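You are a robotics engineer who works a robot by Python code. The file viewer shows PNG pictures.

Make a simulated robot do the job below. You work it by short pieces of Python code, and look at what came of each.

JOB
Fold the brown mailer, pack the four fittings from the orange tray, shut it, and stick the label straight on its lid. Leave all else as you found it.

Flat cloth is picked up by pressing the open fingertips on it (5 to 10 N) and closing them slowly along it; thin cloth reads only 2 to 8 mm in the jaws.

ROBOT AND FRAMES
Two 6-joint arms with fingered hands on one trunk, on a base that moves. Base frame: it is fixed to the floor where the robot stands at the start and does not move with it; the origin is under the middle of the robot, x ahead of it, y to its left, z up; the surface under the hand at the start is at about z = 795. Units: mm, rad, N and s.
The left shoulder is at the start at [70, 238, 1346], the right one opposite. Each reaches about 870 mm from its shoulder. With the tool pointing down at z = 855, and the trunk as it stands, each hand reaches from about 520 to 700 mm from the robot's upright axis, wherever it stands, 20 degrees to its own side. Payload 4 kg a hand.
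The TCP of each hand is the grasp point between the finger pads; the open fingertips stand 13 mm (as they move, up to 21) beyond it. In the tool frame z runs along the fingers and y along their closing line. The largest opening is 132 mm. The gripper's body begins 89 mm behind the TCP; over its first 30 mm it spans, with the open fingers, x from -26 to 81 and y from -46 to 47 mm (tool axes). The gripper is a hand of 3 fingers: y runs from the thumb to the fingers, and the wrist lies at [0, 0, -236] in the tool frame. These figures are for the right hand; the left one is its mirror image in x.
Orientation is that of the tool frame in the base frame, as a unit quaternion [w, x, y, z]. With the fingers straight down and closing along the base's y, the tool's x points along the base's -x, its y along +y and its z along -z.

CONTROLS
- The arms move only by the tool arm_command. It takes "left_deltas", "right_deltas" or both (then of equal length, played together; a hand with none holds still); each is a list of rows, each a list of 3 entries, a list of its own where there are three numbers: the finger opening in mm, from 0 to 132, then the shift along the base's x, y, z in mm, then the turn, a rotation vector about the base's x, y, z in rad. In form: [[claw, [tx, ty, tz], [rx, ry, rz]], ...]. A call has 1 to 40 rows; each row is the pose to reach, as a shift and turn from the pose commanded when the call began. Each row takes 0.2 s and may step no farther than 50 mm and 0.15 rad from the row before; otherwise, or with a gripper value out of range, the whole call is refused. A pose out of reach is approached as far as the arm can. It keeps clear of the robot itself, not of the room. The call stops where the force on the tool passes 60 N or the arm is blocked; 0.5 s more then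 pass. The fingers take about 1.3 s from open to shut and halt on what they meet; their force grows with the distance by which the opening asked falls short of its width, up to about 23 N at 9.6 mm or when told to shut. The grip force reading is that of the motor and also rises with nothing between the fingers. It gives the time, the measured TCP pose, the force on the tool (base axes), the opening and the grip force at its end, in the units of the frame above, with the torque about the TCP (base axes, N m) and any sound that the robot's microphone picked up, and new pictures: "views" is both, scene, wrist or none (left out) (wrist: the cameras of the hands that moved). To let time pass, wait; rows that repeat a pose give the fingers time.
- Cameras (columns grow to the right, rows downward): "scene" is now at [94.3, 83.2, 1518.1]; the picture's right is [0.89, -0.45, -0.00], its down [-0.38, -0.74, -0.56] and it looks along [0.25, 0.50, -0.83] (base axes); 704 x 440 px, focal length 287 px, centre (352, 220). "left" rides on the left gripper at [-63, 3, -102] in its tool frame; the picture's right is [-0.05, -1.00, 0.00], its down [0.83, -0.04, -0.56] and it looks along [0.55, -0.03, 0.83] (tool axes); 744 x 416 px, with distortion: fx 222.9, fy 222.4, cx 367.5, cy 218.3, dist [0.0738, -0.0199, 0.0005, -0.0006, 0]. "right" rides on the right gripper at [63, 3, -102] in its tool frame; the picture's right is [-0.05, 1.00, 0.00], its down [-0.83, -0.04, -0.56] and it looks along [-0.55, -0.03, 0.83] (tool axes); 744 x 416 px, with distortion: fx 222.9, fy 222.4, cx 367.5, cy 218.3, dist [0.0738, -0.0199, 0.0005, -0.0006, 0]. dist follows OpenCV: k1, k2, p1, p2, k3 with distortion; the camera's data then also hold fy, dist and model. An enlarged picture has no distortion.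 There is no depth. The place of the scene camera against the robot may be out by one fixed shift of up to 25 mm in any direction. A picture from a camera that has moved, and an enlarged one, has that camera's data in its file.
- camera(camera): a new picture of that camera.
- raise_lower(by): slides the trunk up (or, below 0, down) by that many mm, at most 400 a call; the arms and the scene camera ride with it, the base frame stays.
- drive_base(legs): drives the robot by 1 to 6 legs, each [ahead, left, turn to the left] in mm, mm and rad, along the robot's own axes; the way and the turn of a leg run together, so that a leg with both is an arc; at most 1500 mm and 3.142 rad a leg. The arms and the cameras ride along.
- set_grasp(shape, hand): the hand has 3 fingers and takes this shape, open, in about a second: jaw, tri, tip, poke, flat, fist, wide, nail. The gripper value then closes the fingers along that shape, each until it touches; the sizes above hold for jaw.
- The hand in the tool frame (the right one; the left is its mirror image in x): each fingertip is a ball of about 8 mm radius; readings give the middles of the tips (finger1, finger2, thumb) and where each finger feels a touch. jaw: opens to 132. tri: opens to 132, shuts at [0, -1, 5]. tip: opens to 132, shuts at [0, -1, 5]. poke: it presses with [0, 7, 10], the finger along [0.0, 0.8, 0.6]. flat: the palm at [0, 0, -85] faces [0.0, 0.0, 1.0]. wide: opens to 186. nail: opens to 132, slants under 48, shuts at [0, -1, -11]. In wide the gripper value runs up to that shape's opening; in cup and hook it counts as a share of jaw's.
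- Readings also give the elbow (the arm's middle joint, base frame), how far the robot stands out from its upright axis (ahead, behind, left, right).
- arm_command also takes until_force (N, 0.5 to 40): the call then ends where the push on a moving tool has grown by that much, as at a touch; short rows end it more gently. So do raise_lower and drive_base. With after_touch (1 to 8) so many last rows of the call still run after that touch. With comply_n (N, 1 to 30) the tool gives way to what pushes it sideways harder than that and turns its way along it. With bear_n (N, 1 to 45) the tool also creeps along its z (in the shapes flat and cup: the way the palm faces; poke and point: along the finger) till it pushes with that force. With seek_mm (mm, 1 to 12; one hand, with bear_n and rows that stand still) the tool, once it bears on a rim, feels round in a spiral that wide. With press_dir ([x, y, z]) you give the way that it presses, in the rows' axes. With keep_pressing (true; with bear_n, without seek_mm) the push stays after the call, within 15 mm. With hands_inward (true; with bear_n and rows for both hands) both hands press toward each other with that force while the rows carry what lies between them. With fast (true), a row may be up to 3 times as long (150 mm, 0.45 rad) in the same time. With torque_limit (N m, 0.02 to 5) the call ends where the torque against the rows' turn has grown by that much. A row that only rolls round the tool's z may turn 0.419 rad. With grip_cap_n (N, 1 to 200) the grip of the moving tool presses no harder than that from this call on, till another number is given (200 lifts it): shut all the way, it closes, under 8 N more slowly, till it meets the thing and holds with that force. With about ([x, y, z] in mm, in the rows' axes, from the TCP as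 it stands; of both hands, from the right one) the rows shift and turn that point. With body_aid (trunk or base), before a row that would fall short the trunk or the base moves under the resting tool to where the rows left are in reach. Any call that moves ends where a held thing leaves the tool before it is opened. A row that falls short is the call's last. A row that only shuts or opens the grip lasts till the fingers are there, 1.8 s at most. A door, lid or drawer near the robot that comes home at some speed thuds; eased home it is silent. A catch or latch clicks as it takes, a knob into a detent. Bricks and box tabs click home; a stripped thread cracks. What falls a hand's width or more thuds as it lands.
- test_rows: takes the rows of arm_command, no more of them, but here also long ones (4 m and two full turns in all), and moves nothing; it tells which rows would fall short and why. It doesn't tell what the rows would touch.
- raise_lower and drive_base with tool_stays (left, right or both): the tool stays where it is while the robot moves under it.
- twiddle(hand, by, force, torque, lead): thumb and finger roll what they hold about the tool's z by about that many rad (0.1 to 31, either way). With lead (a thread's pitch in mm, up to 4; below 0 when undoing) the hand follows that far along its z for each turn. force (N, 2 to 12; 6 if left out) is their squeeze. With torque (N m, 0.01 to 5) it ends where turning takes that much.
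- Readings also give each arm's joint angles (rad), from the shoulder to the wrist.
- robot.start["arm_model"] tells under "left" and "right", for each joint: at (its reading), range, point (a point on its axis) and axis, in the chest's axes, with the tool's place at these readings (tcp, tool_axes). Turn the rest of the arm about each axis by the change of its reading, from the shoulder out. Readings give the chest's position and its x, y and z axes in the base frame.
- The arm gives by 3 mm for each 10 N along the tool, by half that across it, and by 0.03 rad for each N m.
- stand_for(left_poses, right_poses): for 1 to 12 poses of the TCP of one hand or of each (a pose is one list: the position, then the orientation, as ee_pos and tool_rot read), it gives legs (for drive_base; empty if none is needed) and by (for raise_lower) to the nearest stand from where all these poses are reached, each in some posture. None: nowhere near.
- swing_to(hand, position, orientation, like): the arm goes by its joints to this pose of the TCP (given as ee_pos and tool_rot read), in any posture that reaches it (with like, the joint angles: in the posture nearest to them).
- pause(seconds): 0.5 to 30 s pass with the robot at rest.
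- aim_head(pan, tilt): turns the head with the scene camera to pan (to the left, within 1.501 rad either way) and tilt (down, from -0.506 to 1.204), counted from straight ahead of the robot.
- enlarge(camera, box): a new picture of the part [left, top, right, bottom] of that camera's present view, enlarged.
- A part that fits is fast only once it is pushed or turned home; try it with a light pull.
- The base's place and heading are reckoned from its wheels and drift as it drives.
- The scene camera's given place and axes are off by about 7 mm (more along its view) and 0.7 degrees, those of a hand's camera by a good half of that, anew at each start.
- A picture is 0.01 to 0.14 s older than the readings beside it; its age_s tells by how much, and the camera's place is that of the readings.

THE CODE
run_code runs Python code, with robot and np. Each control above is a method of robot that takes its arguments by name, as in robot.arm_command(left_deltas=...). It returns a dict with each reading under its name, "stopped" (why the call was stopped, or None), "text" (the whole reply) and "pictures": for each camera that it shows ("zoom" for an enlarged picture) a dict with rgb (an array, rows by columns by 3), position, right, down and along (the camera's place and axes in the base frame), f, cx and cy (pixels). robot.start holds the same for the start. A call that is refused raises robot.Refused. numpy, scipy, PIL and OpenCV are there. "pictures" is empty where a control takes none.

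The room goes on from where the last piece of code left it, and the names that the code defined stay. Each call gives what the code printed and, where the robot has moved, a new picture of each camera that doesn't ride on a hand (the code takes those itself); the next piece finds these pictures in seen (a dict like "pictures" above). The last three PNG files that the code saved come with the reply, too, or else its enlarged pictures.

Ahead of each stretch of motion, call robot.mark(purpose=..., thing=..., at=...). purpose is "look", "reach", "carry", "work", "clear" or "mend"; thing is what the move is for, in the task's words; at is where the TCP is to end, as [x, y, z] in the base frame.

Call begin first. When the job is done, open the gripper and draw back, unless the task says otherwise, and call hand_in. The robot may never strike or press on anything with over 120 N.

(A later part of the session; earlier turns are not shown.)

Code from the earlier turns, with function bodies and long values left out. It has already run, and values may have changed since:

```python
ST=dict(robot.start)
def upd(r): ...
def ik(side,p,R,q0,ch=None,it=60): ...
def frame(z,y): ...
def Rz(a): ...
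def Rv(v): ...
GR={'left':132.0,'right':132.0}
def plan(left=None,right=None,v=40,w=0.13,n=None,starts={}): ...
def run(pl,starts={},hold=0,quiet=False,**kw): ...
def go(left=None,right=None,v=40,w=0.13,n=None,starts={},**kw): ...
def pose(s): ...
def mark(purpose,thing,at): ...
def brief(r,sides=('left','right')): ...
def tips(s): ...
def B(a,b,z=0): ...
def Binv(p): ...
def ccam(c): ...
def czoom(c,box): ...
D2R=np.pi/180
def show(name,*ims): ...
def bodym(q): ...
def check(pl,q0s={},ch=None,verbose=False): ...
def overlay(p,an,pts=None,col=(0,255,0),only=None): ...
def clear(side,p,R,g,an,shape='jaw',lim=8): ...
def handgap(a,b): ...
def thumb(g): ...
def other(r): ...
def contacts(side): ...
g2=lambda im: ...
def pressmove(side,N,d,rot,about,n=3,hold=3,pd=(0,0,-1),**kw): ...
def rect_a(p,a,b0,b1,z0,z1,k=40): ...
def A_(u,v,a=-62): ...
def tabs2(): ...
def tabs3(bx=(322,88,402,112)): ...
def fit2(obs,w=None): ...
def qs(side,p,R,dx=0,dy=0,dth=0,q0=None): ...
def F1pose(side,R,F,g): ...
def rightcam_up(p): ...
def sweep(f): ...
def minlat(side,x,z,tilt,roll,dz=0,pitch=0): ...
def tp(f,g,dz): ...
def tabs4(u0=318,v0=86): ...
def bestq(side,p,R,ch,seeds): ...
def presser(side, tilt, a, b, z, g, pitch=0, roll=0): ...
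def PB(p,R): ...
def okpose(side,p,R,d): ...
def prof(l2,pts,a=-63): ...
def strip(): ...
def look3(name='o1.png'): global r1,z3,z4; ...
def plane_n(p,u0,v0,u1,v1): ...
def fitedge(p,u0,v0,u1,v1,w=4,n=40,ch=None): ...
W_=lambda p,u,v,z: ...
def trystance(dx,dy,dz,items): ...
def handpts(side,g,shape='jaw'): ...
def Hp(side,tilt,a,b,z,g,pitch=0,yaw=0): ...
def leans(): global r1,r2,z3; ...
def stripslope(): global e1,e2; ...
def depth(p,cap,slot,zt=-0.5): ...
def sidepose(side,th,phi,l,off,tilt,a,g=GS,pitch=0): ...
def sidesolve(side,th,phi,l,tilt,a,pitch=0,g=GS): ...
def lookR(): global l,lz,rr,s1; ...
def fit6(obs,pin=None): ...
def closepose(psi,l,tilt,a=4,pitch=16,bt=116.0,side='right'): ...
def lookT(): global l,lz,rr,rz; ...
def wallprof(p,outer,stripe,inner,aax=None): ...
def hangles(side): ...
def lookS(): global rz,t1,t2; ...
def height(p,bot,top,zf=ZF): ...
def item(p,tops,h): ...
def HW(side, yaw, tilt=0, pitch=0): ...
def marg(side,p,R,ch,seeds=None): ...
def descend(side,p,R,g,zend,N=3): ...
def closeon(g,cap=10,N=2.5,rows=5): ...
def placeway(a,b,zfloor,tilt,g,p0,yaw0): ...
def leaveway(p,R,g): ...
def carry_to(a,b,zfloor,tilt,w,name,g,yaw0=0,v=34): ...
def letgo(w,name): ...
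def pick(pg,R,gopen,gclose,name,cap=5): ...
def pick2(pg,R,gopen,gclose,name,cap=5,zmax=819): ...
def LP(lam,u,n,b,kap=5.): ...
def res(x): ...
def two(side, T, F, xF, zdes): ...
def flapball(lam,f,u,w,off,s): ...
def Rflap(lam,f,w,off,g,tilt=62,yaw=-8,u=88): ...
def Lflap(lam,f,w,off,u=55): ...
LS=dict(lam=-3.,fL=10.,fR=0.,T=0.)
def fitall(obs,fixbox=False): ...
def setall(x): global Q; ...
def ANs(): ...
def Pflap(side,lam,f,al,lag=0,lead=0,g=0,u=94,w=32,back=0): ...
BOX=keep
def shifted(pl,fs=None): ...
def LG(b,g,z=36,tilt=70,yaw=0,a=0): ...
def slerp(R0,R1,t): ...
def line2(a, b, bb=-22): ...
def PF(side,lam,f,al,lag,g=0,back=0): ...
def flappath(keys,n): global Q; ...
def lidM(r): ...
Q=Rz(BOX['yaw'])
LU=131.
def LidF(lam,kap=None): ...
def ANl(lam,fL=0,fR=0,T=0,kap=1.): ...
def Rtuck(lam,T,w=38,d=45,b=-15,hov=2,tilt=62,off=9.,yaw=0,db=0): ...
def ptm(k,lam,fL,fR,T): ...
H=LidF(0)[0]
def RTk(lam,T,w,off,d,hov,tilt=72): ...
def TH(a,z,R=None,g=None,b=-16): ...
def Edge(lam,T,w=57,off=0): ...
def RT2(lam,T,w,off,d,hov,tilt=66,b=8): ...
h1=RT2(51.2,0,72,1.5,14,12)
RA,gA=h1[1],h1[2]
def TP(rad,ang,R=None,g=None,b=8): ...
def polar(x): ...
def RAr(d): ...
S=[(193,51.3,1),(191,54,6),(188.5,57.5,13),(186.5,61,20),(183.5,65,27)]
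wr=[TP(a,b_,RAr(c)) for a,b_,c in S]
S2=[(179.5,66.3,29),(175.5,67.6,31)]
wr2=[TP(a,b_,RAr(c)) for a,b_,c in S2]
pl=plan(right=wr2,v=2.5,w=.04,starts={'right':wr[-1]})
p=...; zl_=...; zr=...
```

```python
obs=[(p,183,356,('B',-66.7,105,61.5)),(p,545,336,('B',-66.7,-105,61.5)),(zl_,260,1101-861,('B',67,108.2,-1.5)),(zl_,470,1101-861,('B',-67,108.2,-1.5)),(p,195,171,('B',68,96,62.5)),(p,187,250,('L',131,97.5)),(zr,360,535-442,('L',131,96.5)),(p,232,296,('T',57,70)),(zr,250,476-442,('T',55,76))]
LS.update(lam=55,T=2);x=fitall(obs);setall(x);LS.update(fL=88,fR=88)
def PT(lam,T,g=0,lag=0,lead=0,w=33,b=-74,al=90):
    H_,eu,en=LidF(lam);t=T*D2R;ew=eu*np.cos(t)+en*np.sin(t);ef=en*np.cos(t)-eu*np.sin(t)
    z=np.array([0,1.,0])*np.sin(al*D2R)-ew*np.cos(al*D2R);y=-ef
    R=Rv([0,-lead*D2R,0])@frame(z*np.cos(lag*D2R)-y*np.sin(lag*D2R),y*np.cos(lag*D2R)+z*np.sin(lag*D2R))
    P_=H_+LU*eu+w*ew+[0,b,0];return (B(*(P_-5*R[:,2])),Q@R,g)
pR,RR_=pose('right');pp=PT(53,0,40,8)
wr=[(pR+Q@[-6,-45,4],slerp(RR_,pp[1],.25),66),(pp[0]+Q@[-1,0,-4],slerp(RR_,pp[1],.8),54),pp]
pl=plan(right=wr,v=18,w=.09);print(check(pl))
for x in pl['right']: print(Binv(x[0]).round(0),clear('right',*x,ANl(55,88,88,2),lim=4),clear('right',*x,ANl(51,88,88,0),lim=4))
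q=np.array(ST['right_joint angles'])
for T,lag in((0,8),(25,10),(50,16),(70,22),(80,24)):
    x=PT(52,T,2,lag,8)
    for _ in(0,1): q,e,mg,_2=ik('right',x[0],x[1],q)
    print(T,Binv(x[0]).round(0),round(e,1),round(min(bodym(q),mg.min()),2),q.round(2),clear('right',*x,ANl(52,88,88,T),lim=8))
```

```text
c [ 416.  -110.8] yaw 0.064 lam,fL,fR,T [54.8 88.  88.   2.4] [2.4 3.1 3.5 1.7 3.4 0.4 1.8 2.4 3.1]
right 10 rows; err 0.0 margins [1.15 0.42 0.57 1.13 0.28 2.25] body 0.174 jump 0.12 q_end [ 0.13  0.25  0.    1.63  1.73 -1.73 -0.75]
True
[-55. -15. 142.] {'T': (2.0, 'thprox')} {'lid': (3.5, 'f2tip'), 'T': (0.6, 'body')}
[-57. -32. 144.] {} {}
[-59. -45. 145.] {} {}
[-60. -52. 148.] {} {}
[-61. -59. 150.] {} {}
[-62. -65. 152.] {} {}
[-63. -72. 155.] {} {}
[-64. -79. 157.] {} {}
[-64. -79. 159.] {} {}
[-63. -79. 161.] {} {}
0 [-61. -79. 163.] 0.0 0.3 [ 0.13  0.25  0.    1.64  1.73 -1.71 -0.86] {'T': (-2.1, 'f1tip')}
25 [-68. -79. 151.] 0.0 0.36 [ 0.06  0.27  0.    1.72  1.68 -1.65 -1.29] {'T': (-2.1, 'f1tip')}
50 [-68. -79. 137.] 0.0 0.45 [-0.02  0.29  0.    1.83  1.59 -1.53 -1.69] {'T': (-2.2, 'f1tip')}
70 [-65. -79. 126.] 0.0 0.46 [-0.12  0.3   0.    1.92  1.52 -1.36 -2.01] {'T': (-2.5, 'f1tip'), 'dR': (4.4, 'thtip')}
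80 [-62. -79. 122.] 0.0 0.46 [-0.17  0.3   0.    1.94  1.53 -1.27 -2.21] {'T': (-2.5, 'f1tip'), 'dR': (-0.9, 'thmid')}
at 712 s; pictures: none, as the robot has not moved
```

```python
mark('mend','mailer tuck flap',pp[0])
r=run(pl,until_force=10);other(r);contacts('right');print(Binv(tips('right')).round(1))
p=czoom('scene',[300,130,430,250]);zr=czoom('right',[200,40,560,330]);zl_=ccam('left');an=ANl(53,88,88,1)
show('o1.png',g2(p['rgb']),zr['rgb'],zl_['rgb']);show('o2.png',overlay(zr,an,only=['lid','T','dR']))
```

```text
t 715.9 stopped: None
  left [413.3  -7.1 831.4] F [ 0.3  0.8 -0.2] M [0.   0.01 0.02] w 122.7 gf 23.2
  right [ 359.1 -193.4  959.1] F [-0.2 -0.3  0. ] M [ 0.04 -0.01 -0.02] w 39.7 gf 0.0
  > left_touch: [[-12.5, 64.2, 4.0], [12.9, 63.5, 2.6], [-0.5, -72.6, 0.1]]
[]
[None, None, [-1.5, -22.9, -82.2]]
[ -67.5 -163.3  150.7] n [ 0.13 -0.98  0.13] 85.4
[[-56.9 -69.8 188.9]
 [-37.  -70.1 174.7]
 [-79.  -79.4 139.3]]
at 716 s; pictures: scene, o1.png, o2.png
```

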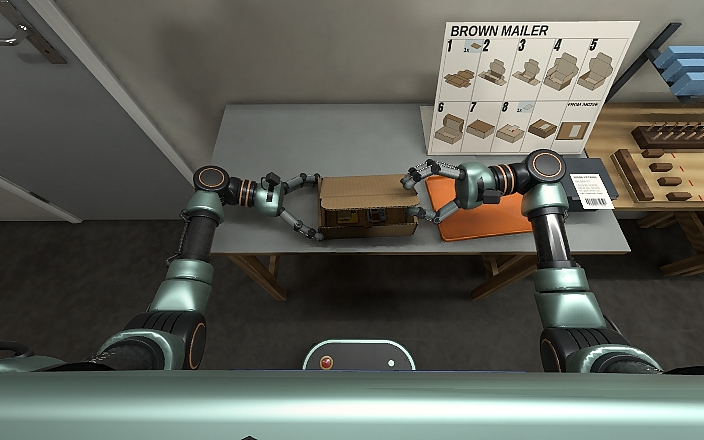

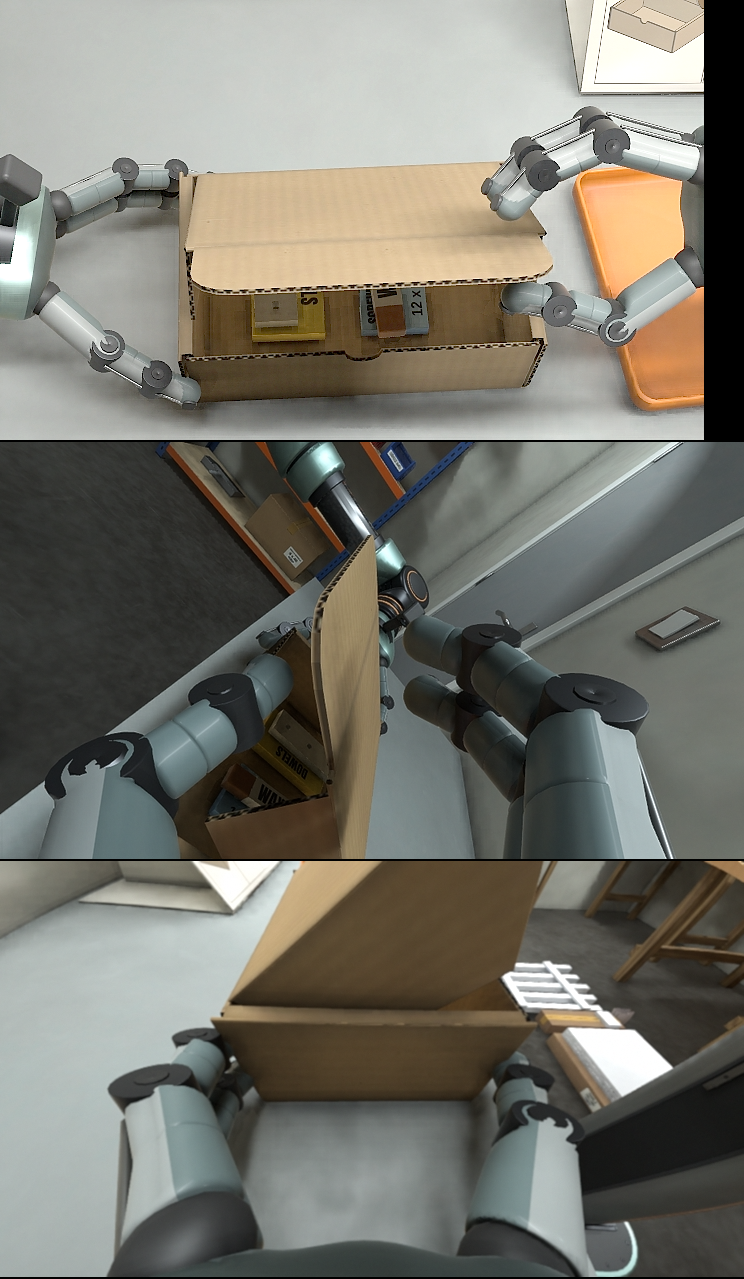

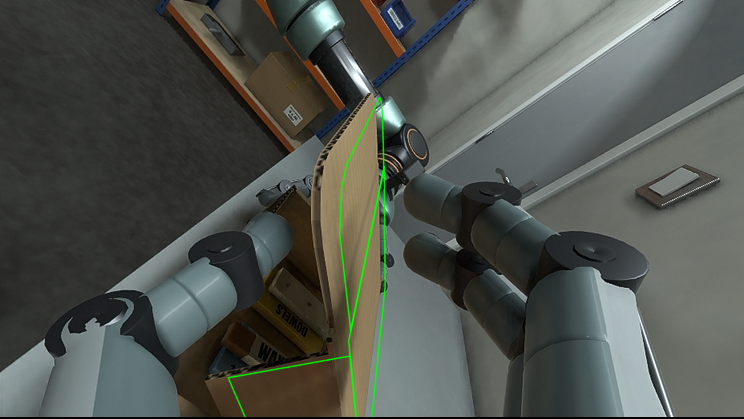

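```python
p0=PT(54.3,1,0,8)
mark('reach','mailer tuck flap',p0[0])
r=go(right=[(p0[0],p0[1],18),p0],n=4,hold=1);contacts('right');print(Binv(tips('right')).round(1))
if r['stopped'] is None and r['right_grasp_force']>15:
    wr=[PT(l_,T,0,lag,ld) for l_,T,lag,ld in[(54,8,8,6),(53.5,20,9,9),(53,35,12,9),(53,50,16,8),(53,63,20,7),(53,76,23,6)]]
    pl=plan(right=wr,v=12,w=.1)
    if check(pl):
        mark('work','mailer tuck flap',wr[-1][0])
        r=run(pl,until_force=16);other(r);contacts('right');print(Binv(tips('right')).round(1))
p=czoom('scene',[300,130,430,250]);zr=czoom('right',[200,40,560,330]);zl_=ccam('left');an=ANl(53,88,88,76)
show('o1.png',overlay(p,an,only=['lid','T','F']),overlay(zr,an,only=['lid','T','dR']),overlay(zl_,an,only=['lid','T','dL']))
```

```text
right 4 rows; err 0.0 margins [1.27 0.65 0.88 1.13 0.28 2.2 ] body 0.409 jump 0.02 q_end [ 0.11  0.25  0.    1.63  1.73 -1.72 -0.8 ]
t 718.3 stopped: None
  left [412.6  -6.7 830.6] F [-0.9 -0.6  1.2] M [0.02 0.01 0.01] w 122.9 gf 22.4
  right [ 354.2 -192.6  956.3] F [-0.1  1.1 -0.1] M [ 0.07  0.   -0.03] w 1.3 gf 23.8
  > left_mean force: [0.46, -0.88, 0.1]
  > left_touch: [[-12.4, 64.4, 3.4], [12.4, 64.5, 3.2], [-1.6, -71.3, -0.9]]
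  > right_mean force: [0.21, 1.66, 0.52]
  > right_touch: [[11.6, 2.2, 4.6], [-10.8, 2.8, 4.8], [-0.4, -2.1, 2.2]]
[[11.6, 2.2, 4.6], [-10.8, 2.8, 4.8], [-0.4, -2.1, 2.2]]
[-75.6 -72.8 166.2] n [-0.6  -0.27 -0.76] 5.3
[-56.9 -72.5 153.9] n [-0.73 -0.02 -0.68] 4.2
[-67.9 -75.7 156.1] n [0.65 0.01 0.76] 4.8
[[-72.4 -71.4 170.2]
 [-53.8 -72.4 156.7]
 [-71.1 -75.8 152.5]]
right 15 rows; err 0.0 margins [1.   0.66 0.59 1.13 0.3  0.88] body 0.414 jump 0.1 q_end [-0.15  0.3   0.    1.93  1.52 -1.31 -2.12]
t 721.8 stopped: None
  left [414.   -6.7 829.8] F [ 2.4 -0.4 -0.2] M [ 0.02 -0.02  0.21] w 123.3 gf 22.2
  right [ 357.5 -194.1  917.5] F [-2.2 -0.8  0. ] M [0.16 0.2  0.21] w 0.4 gf 23.1
  > left_touch: [[-11.6, 64.8, 4.1], [11.6, 64.0, 3.4], [-1.0, -71.9, 2.5]]
  > right_touch: [[14.3, 5.1, 10.0], [-8.6, 1.3, 9.5], [-0.7, -4.4, 2.3]]
[]
[[14.3, 5.1, 10.0], [-8.6, 1.3, 9.5], [-0.7, -4.4, 2.3]]
[-74.4 -68.1 110. ] n [ 0.39  0.42 -0.82] 6.3
[-55.9 -70.1 123.8] n [ 0.25  0.49 -0.83] 7.7
[-59.8 -78.9 116.5] n [-0.59  0.03  0.81] 5.1
[[-76.9 -70.8 115.1]
 [-57.9 -73.9 130.3]
 [-56.8 -79.1 112.4]]
at 722 s; pictures: scene, o1.png
```

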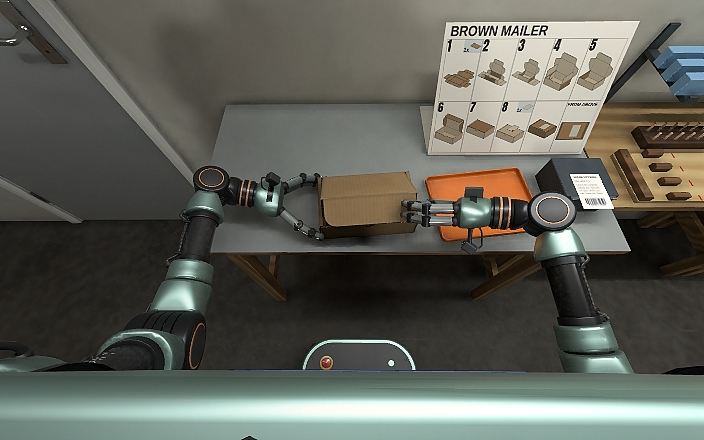

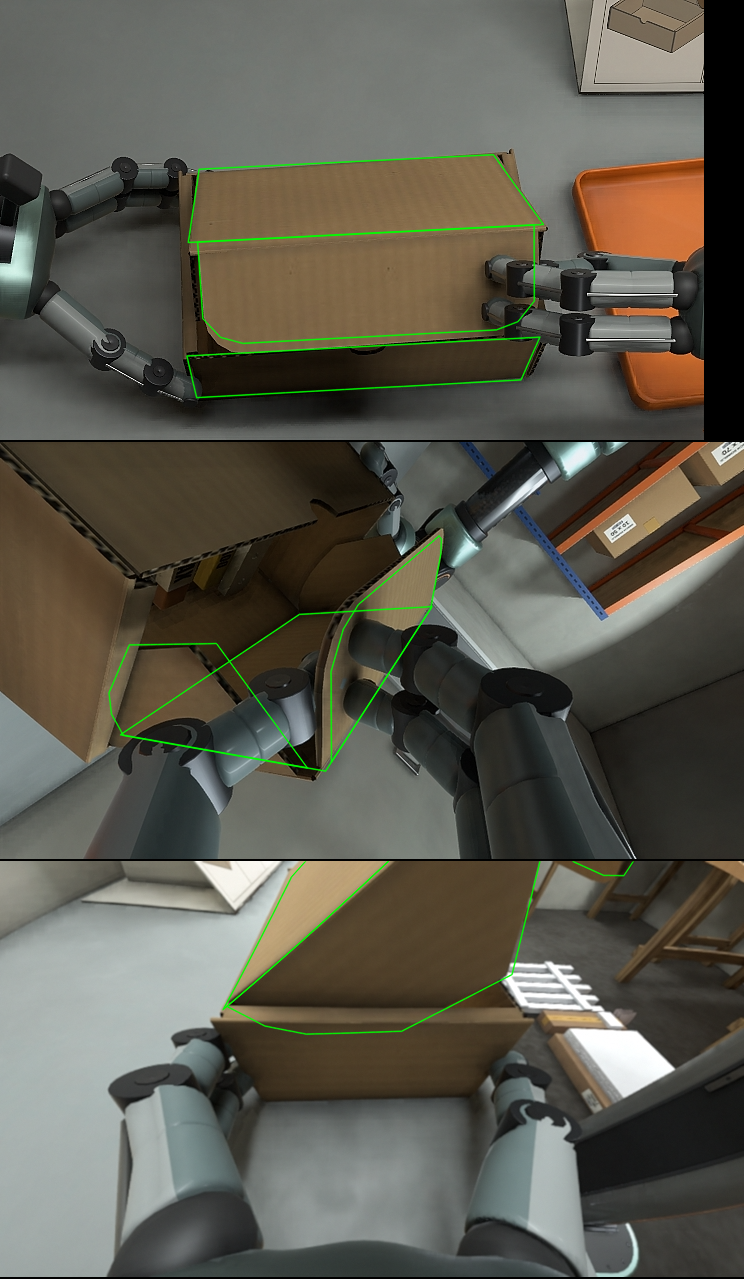

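```python
s0=PT(53,76,0,23,6);wr=[PT(53,84,0,26,5),PT(53,91,0,28,4)]
pl=plan(right=wr,v=5,w=.06,starts={'right':s0})
if check(pl):
    r=run(pl,starts={'right':s0},until_force=7);other(r);contacts('right');print(Binv(tips('right')).round(1))
p=czoom('scene',[300,130,430,250]);zr=czoom('right',[200,40,560,330]);an=ANl(54,88,88,88)
show('o1.png',overlay(p,an,only=['lid','T','F']),g2(zr['rgb']))
```

```text
right 5 rows; err 0.0 margins [0.92 0.68 0.55 1.35 0.72 0.64] body 0.437 jump 0.05 q_end [-0.23  0.28  0.    1.96  1.5  -1.17 -2.36]
t 723.3 stopped: None
  left [413.6  -6.4 829.7] F [3.2 1.8 0.2] M [-0.02  0.01  0.28] w 123.4 gf 23.3
  right [ 363.7 -194.6  912.4] F [-3.1 -2.3  1.4] M [0.19 0.26 0.3 ] w 0.2 gf 23.1
  > left_touch: [[-12.3, 63.8, 3.4], [12.2, 64.3, 3.0], [-0.7, -72.3, 2.9]]
  > right_touch: [[14.8, 6.0, 11.6], [-7.9, 3.7, 10.4], [-1.3, -4.4, 1.1]]
[]
[[14.8, 6.0, 11.6], [-7.9, 3.7, 10.4], [-1.3, -4.4, 1.1]]
[-65.4 -67.2 101.9] n [ 0.43  0.62 -0.66] 6.7
[-52.  -69.4 120.3] n [ 0.25  0.6  -0.76] 8.1
[-53.1 -81.3 113.1] n [-0.75 -0.01  0.66] 7.5
[[-68.3 -71.3 106.3]
 [-54.1 -74.2 126.4]
 [-47.6 -81.2 108.2]]
at 723 s; pictures: scene, o1.png
```

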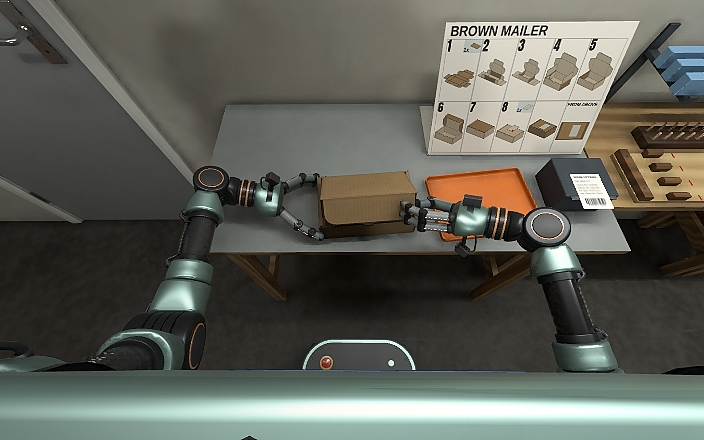

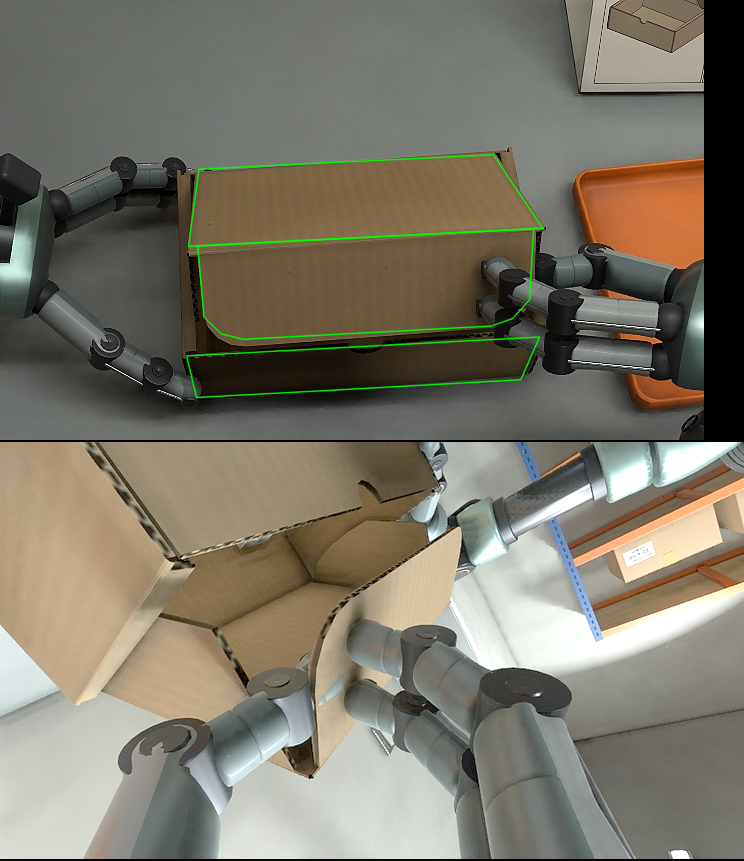

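```python
pR,RR_=pose('right');tb=tips('right')[2]
def atth(P_,R,g): return (P_-R@thumb(g),R,g)
R1=Rv(Q@[0,10*D2R,0])@RR_
w1=atth(tb+Q@[-3,-1,2],R1,26);w2=atth(tb+Q@[-7,-48,5],Rv(Q@[0,8*D2R,0])@R1,30)
def RT3(lam,T,w,off,d,hov,b=-6,tilt=69): return Rtuck(lam,T,w,d,b,hov,tilt,off,db=-8)
w5=RT3(53,57,45,22,28,12);w4=(w5[0]+Q@[0,-115,4],w5[1],w5[2])
w3=((w2[0]+w4[0])/2+Q@[0,-14,0],slerp(w2[1],w4[1],.5),45)
a_=plan(right=[w1],n=3);b_=plan(right=[w2,w3,w4,w5],starts={'right':w1},v=30,w=.14);pl={'right':a_['right']+b_['right']}
ok=check(pl)
for x in pl['right'][2:]: print(Binv(x[0]).round(0),clear('right',*x,ANl(54,88,88,62),lim=4),clear('right',*x,ANl(50,88,88,48),lim=4))
```

```text
right 24 rows; err 0.0 margins [0.93 0.4  0.5  1.24 0.31 0.73] body 0.162 jump 0.15 q_end [ 0.09  0.    0.    1.87  1.22 -1.7   0.29]
[-66. -76. 125.] {'T': (1.3, 'f1tip'), 'dR': (-1.2, 'thmid')} {'T': (-5.2, 'f2tip'), 'dR': (-1.0, 'thmid')}
[ -68. -105.  129.] {} {'T': (0.1, 'f2tip')}
[ -69. -123.  132.] {} {}
[ -67. -125.  133.] {} {}
[ -66. -127.  135.] {} {}
[ -64. -129.  136.] {} {}
[ -62. -131.  138.] {} {}
[ -61. -134.  139.] {} {}
[ -59. -136.  141.] {} {}
[ -58. -138.  142.] {} {}
[ -56. -138.  144.] {} {}
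[ -54. -136.  145.] {} {}
[ -53. -135.  147.] {} {}
[ -51. -133.  148.] {} {}
[ -50. -132.  150.] {} {}
[ -48. -130.  151.] {} {}
[ -46. -129.  153.] {} {}
[ -45. -127.  154.] {} {}
[ -45. -101.  154.] {} {}
[-45. -72. 153.] {} {'T': (0.1, 'thtip')}
[-45. -42. 152.] {} {'T': (-1.0, 'thtip')}
[-45. -12. 151.] {} {'T': (-2.0, 'thtip')}
at 723 s; pictures: none, as the robot has not moved
```

```python
w1=atth(tb+Q@[-6,-2,4],R1,26)
a_=plan(right=[w1],n=3);b_=plan(right=[(w1[0]+Q@[-2,-22,2],w1[1],28),w2,w3,w4],starts={'right':w1},v=24,w=.15);pl={'right':a_['right']+b_['right']}
if check(pl):
    mark('reach','mailer tuck flap',w4[0])
    r=run(pl);other(r);print(Binv(tips('right')).round(1))
p=czoom('scene',[300,130,430,250]);zr=czoom('right',[200,40,560,330]);zl_=ccam('left')
show('o1.png',g2(p['rgb']),zr['rgb'],zl_['rgb'])
```

```text
right 20 rows; err 0.0 margins [0.93 0.69 0.48 1.24 0.42 0.73] body 0.45 jump 0.16 q_end [ 0.1   0.42  0.    1.78  1.62 -1.59  0.23]
t 727.7 stopped: None
  left [413.   -6.9 830.2] F [-0.4 -0.   0.8] M [-0.02 -0.02  0.01] w 123.4 gf 22.8
  right [ 378.8 -238.6  952.6] F [0.9 1.  0. ] M [-0.   -0.02  0.03] w 67.3 gf 0.1
  > left_touch: [[-12.6, 64.6, 4.4], [12.0, 64.2, 2.8], [-1.3, -71.9, 2.2]]
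[]
[[  -3.5 -117.1  167.1]
 [  -2.7 -126.   144. ]
 [ -87.9 -120.1  149.7]]
at 728 s; pictures: scene, o1.png
```

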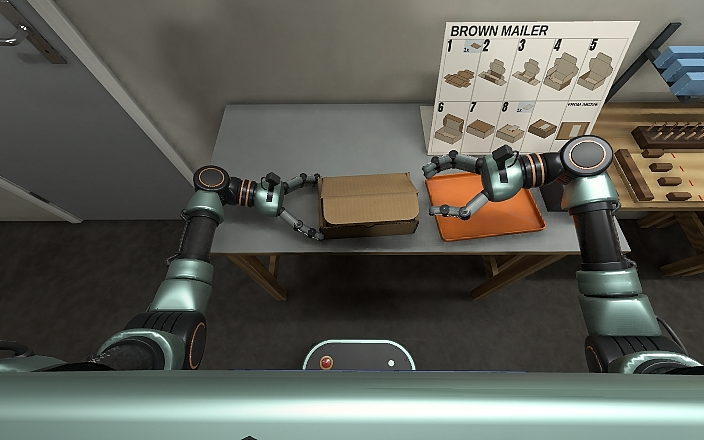

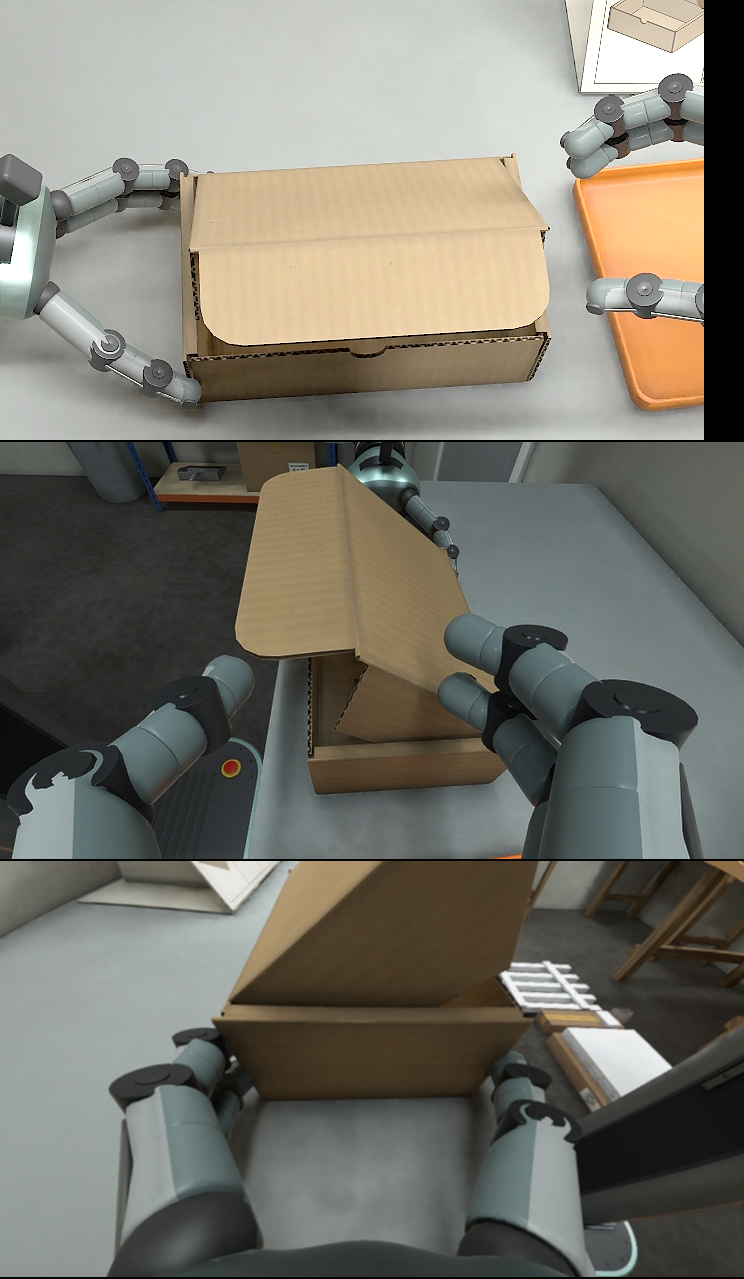

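```python
obs=[(p,186,358,('B',-66.7,105,61.5)),(p,547,335,('B',-66.7,-105,61.5)),(p,528,380,('B',-67.5,-107.5,-1.5)),(zl_,261,1101-861,('B',67,108.2,-1.5)),(zl_,470,1100-861,('B',-67,108.2,-1.5)),(p,198,174,('B',68,96,62.5)),(p,189,250,('L',131,97.5)),(p,549,228,('L',131,-97.5)),(zr,339,466-442,('L',131,96.5)),(zr,358,656-442,('L',131,-96.5)),
(p,245,345,('T',57,70)),(p,505,330,('T',57,-70)),(zr,237,625-442,('T',57,-70)),(zr,266,482-442,('T',57,70)),(zr,317,794-442,('B',-67,-108.2,-1.5))]
LS.update(lam=54,T=45);x=fitall(obs);setall(x);LS.update(fL=88,fR=88)
show('o1.png',overlay(p,ANs(),only=['lid','T','F']),overlay(zr,ANs(),only=['lid','T','F','dR']))
print(Binv(tips('right')).round(1))
```

```text
c [ 415.8 -112.7] yaw 0.069 lam,fL,fR,T [54.6 88.  88.  38. ] [2.3 2.8 1.1 3.2 1.2 3.8 0.1 1.2 1.9 0.8 0.6 4.5 1.9 3.3 3.7]
[[  -3.7 -115.2  167.1]
 [  -2.9 -124.1  144. ]
 [ -88.1 -117.8  149.7]]
at 728 s; pictures: o1.png
```

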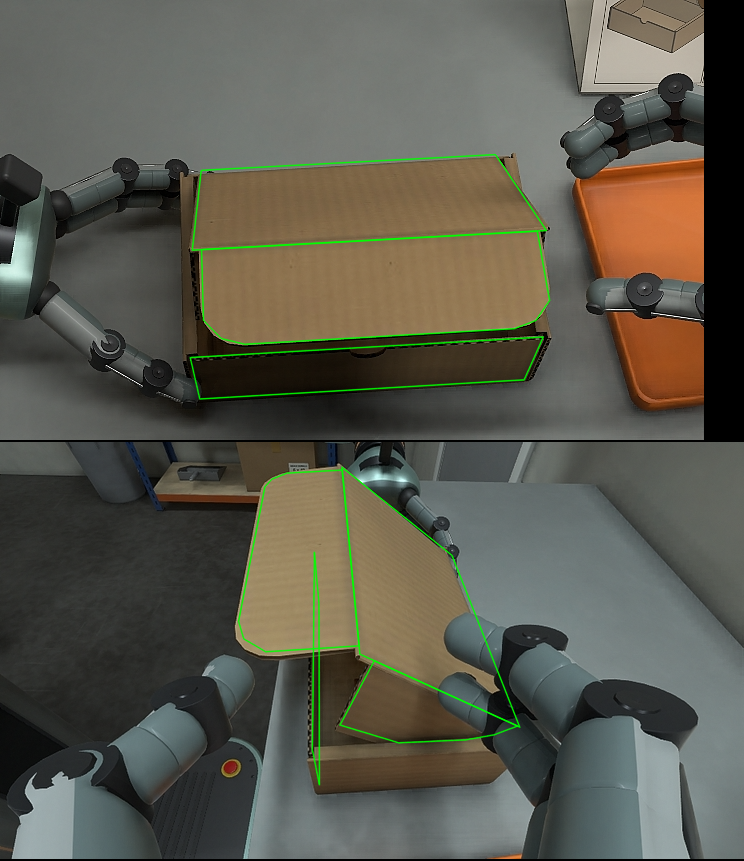

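```python
KK=[(54.6,38,46,19,26,10),(54.6,40,46,8,26,6),(55,55,44,7.5,29,4),(55,70,41,7.5,32,3),(55.5,85,37,7.5,35,2),(56,97,33,7.5,37,1),(56.5,107,31,7.5,38,.5)]
P=[RT3(*k) for k in KK]
a_=plan(right=[(P[0][0]+Q@[0,-100,2],P[0][1],P[0][2]),P[0]],v=35);b_=plan(right=P[1:],v=8,w=.07,starts={'right':P[0]})
pl={'right':a_['right']+b_['right']};ok=check(pl)
cl=[clear('right',*x,ANs(),lim=4) for x in a_['right']];print(cl)
if ok and not any(cl):
    mark('work','mailer tuck flap',P[-1][0])
    r=run(pl);other(r);contacts('right');print(Binv(tips('right')).round(1))
    p=czoom('scene',[300,130,430,250]);zr=czoom('right',[200,40,560,330]);zl_=ccam('left');an=ANl(56.5,88,88,107)
    show('o1.png',overlay(p,an,only=['lid','T','F']),overlay(zr,an,only=['lid','T','F']),overlay(zl_,an,only=['lid','T','dL']))
```

```text
right 12 rows; err 0.0 margins [1.12 0.41 0.64 1.29 0.26 2.58] body 0.166 jump 0.14 q_end [-0.03  0.01  0.    1.86  1.23 -1.48 -0.2 ]
[{}, {}, {}, {}]
t 730.5 stopped: stopped in row 12 (left hand): the held thing left the tool; the commanded pose is now the measured one
  left [414.5  -5.2 831. ] F [-0.1  0.5  0.2] M [-0.03 -0.    0.02] w 103.6 gf 0.1
  right [ 376.3 -129.2  924.5] F [ 0.5 -0.   1.5] M [-0.   -0.01  0.02] w 22.1 gf 18.5
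  > right_touch: [-, [-14.8, 8.1, 2.3], [-5.5, -8.1, 8.3]]
['stopped in row 12 (left hand): the held thing left the tool; the commanded pose is now the measured one']
[None, [-14.8, 8.1, 2.3], [-5.5, -8.1, 8.3]]
[-27.9 -17.6 115.7] n [-0.62 -0.15 -0.77] 5.7
[-44.8  -7.6 116.1] n [ 0.3   0.66 -0.69] 11.6
[[-33.9  -9.3 140.2]
 [-24.4 -16.8 120. ]
 [-48.4 -15.3 124. ]]
at 731 s; pictures: scene, o1.png
```

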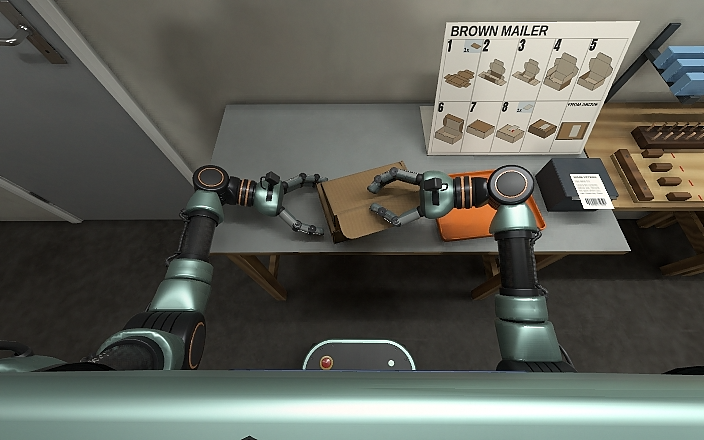

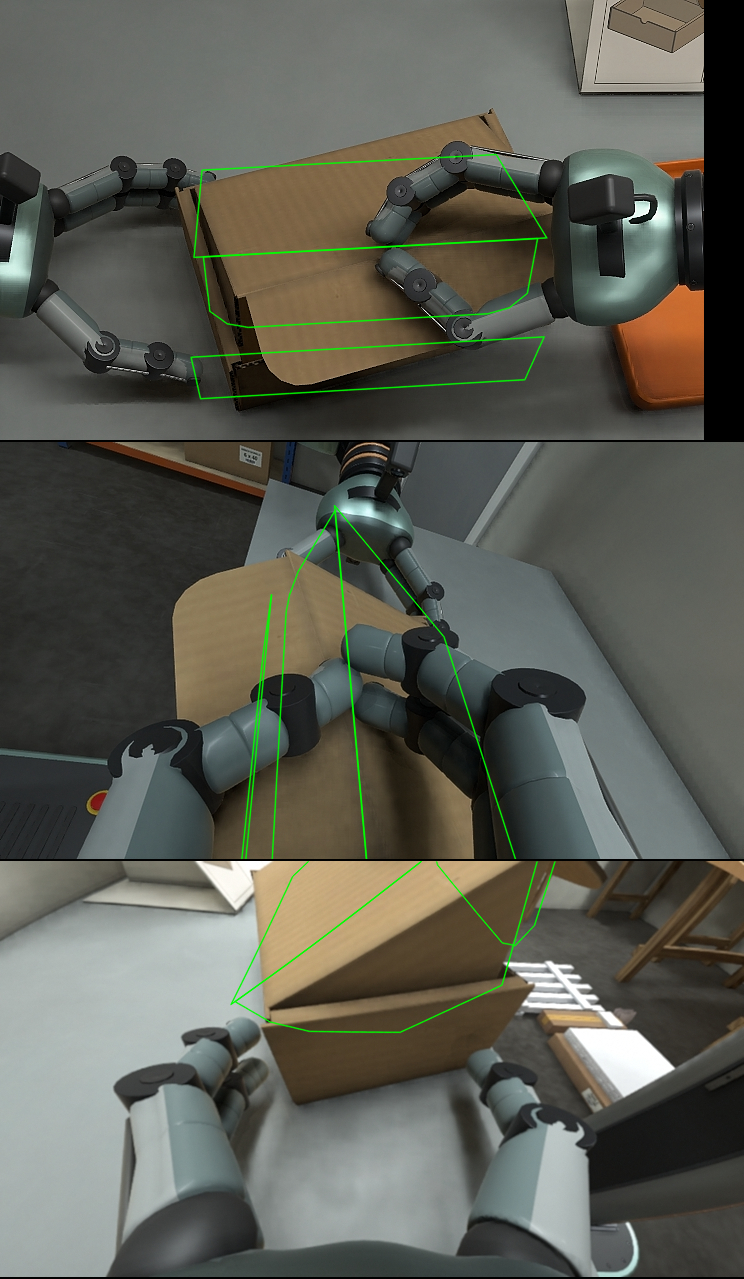

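```python
print([round(x[2],1) for x in pl['right']],ST['right_fingertips'],ST['left_fingertips'],GR)
p=czoom('scene',[300,130,430,255]);zl_=ccam('left');z3=czoom('left',[230,0,610,260])
show('o1.png',g2(p['rgb']),z3['rgb'])
r=upd(robot.pause(seconds=.5));brief(r);print(ST['right_fingertips'])
```

```text
[np.float64(63.6), np.float64(63.3), np.float64(63.3), np.float64(63.3), np.float64(61.0), np.float64(59.1), np.float64(58.2), np.float64(56.8), np.float64(54.4), np.float64(50.3), np.float64(43.7), np.float64(37.3)] [[11.6, 10.8, 0.8], [-11.8, 12.9, 2.3], [-0.3, -8.1, -2.1]] [[-11.2, 67.2, 4.4], [12.0, 66.6, 4.8], [0.0, -63.3, 4.1]] {'left': 112.0, 'right': 37.30716101809677}
t 731.6 stopped: None
  left [414.7  -5.3 831.2] F [-1.3  0.5 -0.3] M [ 0.01 -0.   -0.03] w 112.7 gf 0.1
  right [ 376.3 -129.2  924.3] F [-0.1 -0.7  1.5] M [-0.02  0.06  0.  ] w 44.0 gf 0.0
  > left_mean force: [0.13, -0.09, -0.21]
  > right_mean force: [-0.02, -0.4, 1.57]
  > right_touch: [-, -, [-4.7, -39.4, 14.2]]
[[11.4, 27.5, 5.0], [-12.1, 27.4, 4.3], [-0.4, -35.6, 4.2]]
at 732 s; pictures: scene, o1.png
```

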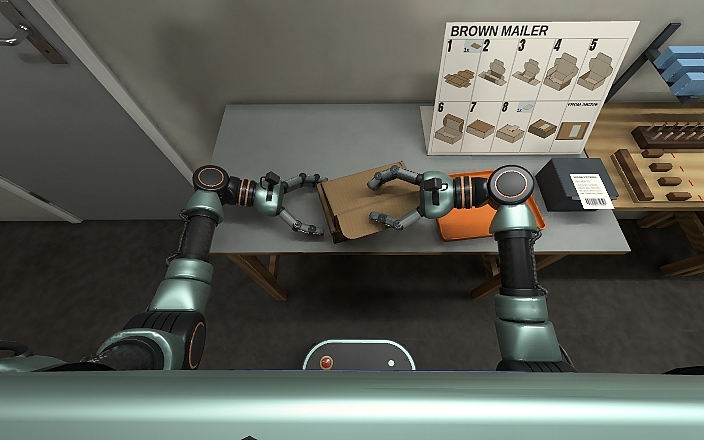

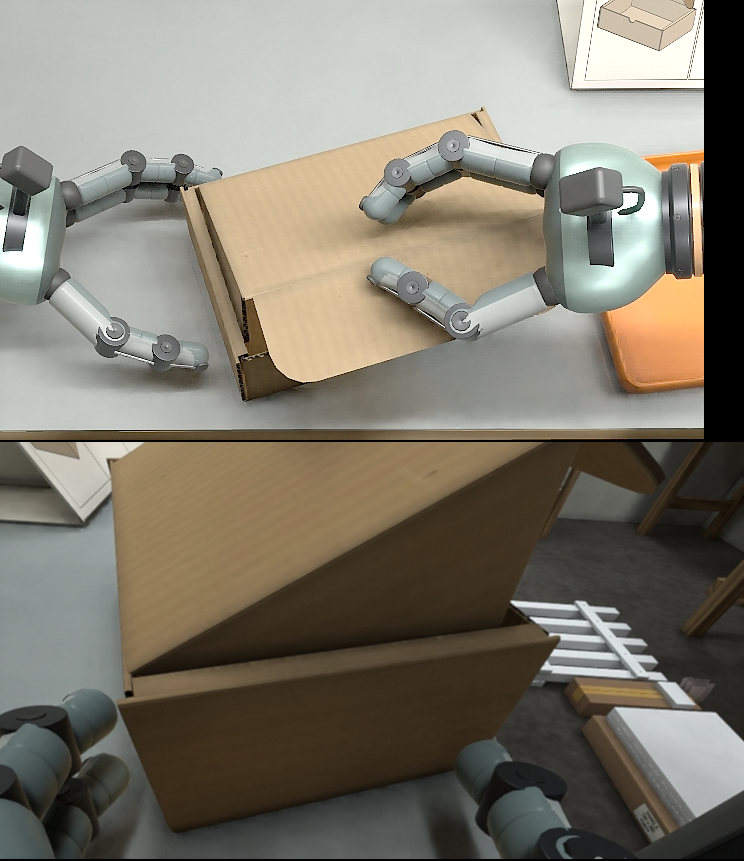

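```python
p=czoom('scene',[300,130,430,255]);z3=czoom('left',[230,0,610,260]);zr=czoom('right',[200,40,560,330])
obs=[(p,246,401,('B',-67.5,107.5,-1.5)),(p,243,357,('B',-66.7,105,61.5)),(p,201,186,('B',68,96,62.5)),(p,476,116,('B',68,-96,62.5)),(p,245,298,('L',131,97.5)),(p,312,382,('T',57,70)),(z3,176,390,('B',67,108.2,-1.5)),(z3,120,261,('B',67,109.5,63)),(z3,557,195,('B',-67,109.5,63))]
LS.update(lam=66,T=40);x=fitall(obs);setall(x);LS.update(fL=88,fR=88)
show('o1.png',overlay(p,ANs(),only=['lid','T','F','oL']),overlay(z3,ANs(),only=['lid','T','oL']),overlay(zr,ANs(),only=['lid','T']))
print(Binv(tips('right')).round(1),Binv(tips('left')).round(1));contacts('right')
print([B(a,b,0)[:2].round(0) for a in(-68,68) for b in(-109,109)])
```

```text
c [ 425.2 -122.5] yaw 0.293 lam,fL,fR,T [67.3 88.  88.  58.8] [0.6 1.7 4.7 2.2 0.7 1.1 1.2 1.2 3.1]
[[-24.7   9.6 144.4]
 [-19.9  -1.2 124.1]
 [-78.9  20.6 111.8]] [[ 82.8  87.4  42. ]
 [ 86.   95.8  20.1]
 [-38.9 130.7  32.2]]
[None, None, [-4.7, -39.4, 14.2]]
[-77.5  28.3 103.4] n [ 0.12  0.67 -0.73] 11.5
[array([ 392., -246.]), array([329., -38.]), array([ 522., -207.]), array([459.,   2.])]
at 732 s; pictures: o1.png
```

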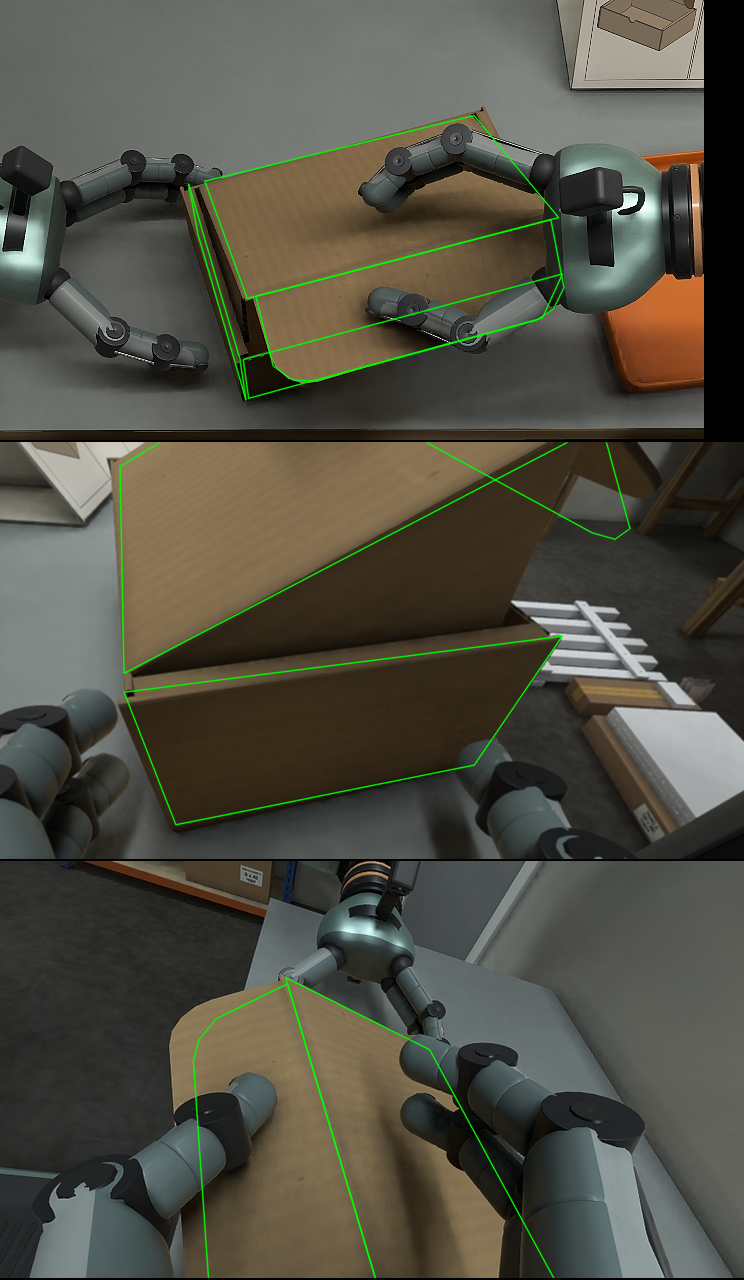

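```python
LS.update(lam=67.,T=46.);GR['right']=37.3
pR,RR_=pose('right');pL,RL_=pose('left')
tL=LG(88,176,z=33,a=0)
wl=[(pL+Q@[-4,14,1],slerp(RL_,tL[1],.3),160),(LG(112,176,z=34,a=-2)[0],slerp(RL_,tL[1],.9),176),tL]
def RS(a,z,b=18,tilt=62,roll=-13,g=128):
    # thumb ball at (a,b,z); closing line rises by roll degrees toward the fingers
    R=Q@Rv([0,-roll*D2R,0])@Rv([tilt*D2R,0,0])@frame([0,0,-1],[1,0,0]);return (B(a,b,z)-R@thumb(g),R,g)
keep=dict(BOX);BOX.update(c=np.array([420,-108,798.]),yaw=0.);Q=Rz(0)
hvR=RS(-80,178)
q=np.array(ST['right_joint angles'])
for lam,T,w,roll in((57,40,39,-13),(58,70,36,-7),(58,105,33,3),(69,104,33,8)):
    e_=Edge(lam,T,w,7.5);x=RS(*e_,roll=roll)
    for _ in(0,1): q,e,mg,_2=ik('right',x[0],x[1],q)
    print(lam,T,e_.round(0),round(e,1),round(min(bodym(q),mg.min()),2),clear('right',*x,ANl(lam,88,88,T),lim=14),handgap(LG(88,135,z=33),x))
BOX.update(keep);Q=Rz(BOX['yaw'])
wr=[(pR+[0,0,28],RR_,50),hvR]
pl=plan(left=wl,right=wr,v=20,w=.08);print(check(pl))
print([clear('left',*x,ANs(),lim=5) for x in pl['left']]);print([clear('right',*x,ANl(57,88,88,38),lim=5) for x in pl['right']])
print(clear('left',*LG(88,140,z=33),ANs(),lim=5))
```

```text
57 40 [-82. 136.] 0.0 0.04 {'lid': (10.9, 'f2tip'), 'T': (-2.2, 'thtip')} 70.2
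58 70 [-77. 115.] 0.0 0.04 {'lid': (1.3, 'thprox'), 'T': (-2.5, 'thtip'), 'dR': (13.3, 'body')} 65.3
58 105 [-60. 102.] 0.0 0.04 {'lid': (-11.8, 'thprox'), 'T': (-11.8, 'thprox')} 72.3
69 104 [-66.  77.] 0.0 0.03 {'F': (5.7, 'thtip'), 'lid': (-12.0, 'thprox'), 'T': (-10.0, 'thprox'), 'dR': (12.4, 'body')} 64.7
left 9 rows; err 0.0 margins [1.09 0.53 0.89 1.39 0.44 2.9 ] body 0.291 jump 0.06 q_end [-0.06  0.13  0.    1.63  1.34 -1.28  0.1 ]
right 9 rows; err 0.0 margins [1.16 0.27 0.59 1.63 0.13 2.42] body 0.026 jump 0.08 q_end [ 0.32 -0.13  0.    1.67  1.03 -1.87  0.58]
True
[{}, {}, {}, {}, {}, {}, {}, {}, {}]
[{'T': (-5.9, 'thtip')}, {'T': (2.7, 'thtip')}, {}, {}, {}, {}, {}, {}, {}]
{'F': (-0.6, 'thmid'), 'K': (-3.0, 'f2mid'), 'lid': (5.0, 'f2mid'), 'eFL': (-0.6, 'thmid'), 'eKL': (-3.0, 'f2mid'), 'oL': (-3.5, 'f2mid'), 'sL': (3.0, 'f2mid'), 'iL': (3.2, 'f2mid')}
at 732 s; pictures: none, as the robot has not moved
```

```python
keep=dict(BOX);BOX.update(c=np.array([420,-110,798.]),yaw=0.);Q=Rz(0)
def RS(a,z,b=8,tilt=66,roll=-13,g=124,yaw=0):
    R=Q@Rz(-yaw*D2R)@Rv([0,-roll*D2R,0])@Rv([tilt*D2R,0,0])@frame([0,0,-1],[1,0,0]);return (B(a,b,z)-R@thumb(g),R,g)
for yaw in(0,8):
  q=np.array(ST['right_joint angles'])
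  for lam,T,w,roll in((57,40,38,-13),(58,55,37,-6),(58,70,36,3),(58,88,35,14),(58,105,34,25),(69,104,34,33)):
    e_=Edge(lam,T,w,7.5);x=RS(*e_,roll=roll,yaw=yaw)
    for _ in(0,1): q,e,mg,_2=ik('right',x[0],x[1],q)
    t=(lam+T)*D2R;d=x[1].T@np.array([-np.cos(t),0,-np.sin(t)])
    print(lam,T,e_.round(0),round(e,1),round(min(bodym(q),mg.min()),2),d.round(2),clear('right',*x,ANl(lam,88,88,T),lim=12),handgap(LG(88,135,z=33),x))
hvR=RS(-80,180,yaw=4)
BOX.update(keep);Q=Rz(BOX['yaw'])
```

```text
57 40 [-81. 136.] 0.0 0.09 [-0.86  0.34  0.38] {'lid': (9.8, 'f2tip'), 'T': (-2.2, 'thtip')} 78.6
58 55 [-81. 124.] 0.0 0.09 [-0.8   0.48  0.36] {'lid': (8.2, 'thprox'), 'T': (-2.3, 'thtip'), 'dR': (11.2, 'body')} 80.2
58 70 [-77. 115.] 0.0 0.09 [-0.75  0.57  0.33] {'lid': (4.5, 'thprox'), 'T': (-2.4, 'thtip'), 'dR': (10.0, 'body')} 87.5
58 88 [-69. 106.] 0.0 0.08 [-0.68  0.67  0.3 ] {'lid': (0.2, 'thprox'), 'T': (-2.4, 'thtip'), 'dR': (9.3, 'body')} 91.1
58 105 [-61. 101.] 0.0 0.08 [-0.61  0.74  0.27] {'lid': (-3.2, 'thprox'), 'T': (-3.2, 'thprox'), 'dR': (9.8, 'body')} 88.4
69 104 [-66.  76.] 0.0 0.08 [-0.59  0.77  0.26] {'F': (5.1, 'thtip'), 'lid': (-4.4, 'thprox'), 'T': (-4.4, 'thprox'), 'dR': (8.9, 'body')} 73.0
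57 40 [-81. 136.] 0.0 0.12 [-0.85  0.34  0.4 ] {'lid': (8.8, 'f2tip'), 'T': (-2.2, 'thtip')} 94.9
58 55 [-81. 124.] 0.0 0.11 [-0.78  0.48  0.41] {'lid': (6.2, 'body'), 'T': (-2.3, 'thtip'), 'dR': (10.3, 'body')} 96.6
58 70 [-77. 115.] 0.0 0.1 [-0.71  0.57  0.41] {'lid': (5.4, 'body'), 'T': (-2.4, 'thtip'), 'dR': (10.1, 'body')} 97.0
58 88 [-69. 106.] 0.0 0.09 [-0.63  0.66  0.41] {'lid': (5.1, 'body'), 'T': (-2.4, 'thtip'), 'dR': (10.4, 'body')} 91.2
58 105 [-61. 101.] 0.0 0.07 [-0.55  0.73  0.39] {'lid': (4.6, 'thprox'), 'T': (-2.5, 'thtip'), 'dR': (11.8, 'body')} 88.5
69 104 [-66.  76.] 0.0 0.06 [-0.53  0.76  0.39] {'F': (5.1, 'thtip'), 'lid': (4.1, 'thprox'), 'T': (-2.5, 'thtip')} 73.1
at 732 s; pictures: none, as the robot has not moved
```

```python
wr=[(pR+[0,0,30],RR_,50),hvR]
pl=plan(left=wl,right=wr,v=20,w=.08)
if check(pl):
    mark('mend','mailer (take hold again)',tL[0])
    r=run(pl,until_force=None) if False else run(pl);other(r);print(Binv(tips('left')).round(1),ST['left_fingertips'])
    p=czoom('scene',[300,130,430,255]);zl_=ccam('left');zr=czoom('right',[200,40,560,330])
    show('o1.png',overlay(p,ANl(58,88,88,38),only=['lid','T','F','oL']),overlay(zl_,ANl(58,88,88,38),only=['lid','T','oL','dL']),zr['rgb'])
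```

```text
left 10 rows; err 0.0 margins [1.08 0.53 0.89 1.39 0.44 2.9 ] body 0.291 jump 0.06 q_end [-0.06  0.13  0.    1.63  1.34 -1.28  0.1 ]
right 10 rows; err 0.0 margins [1.16 0.34 0.58 1.63 0.24 2.39] body 0.102 jump 0.08 q_end [ 0.25 -0.06  0.    1.74  1.15 -1.77  0.62]
t 734.3 stopped: None
  left [398.4 -39.5 831.4] F [-0.1 -0.9 -0.1] M [-0.02 -0.03  0.  ] w 176.2 gf 0.1
  right [ 408.9 -110.9  963.5] F [ 0.1 -0.3 -0.5] M [-0.    0.04  0.03] w 121.3 gf 0.1
[]
[[ 94.5  91.1  47.7]
 [ 93.4  98.3  25.3]
 [-98.8  98.3  37.5]] [[-11.8, 96.2, -9.1], [11.7, 95.0, -8.1], [-0.2, -97.2, -11.5]]
at 734 s; pictures: scene, o1.png
```

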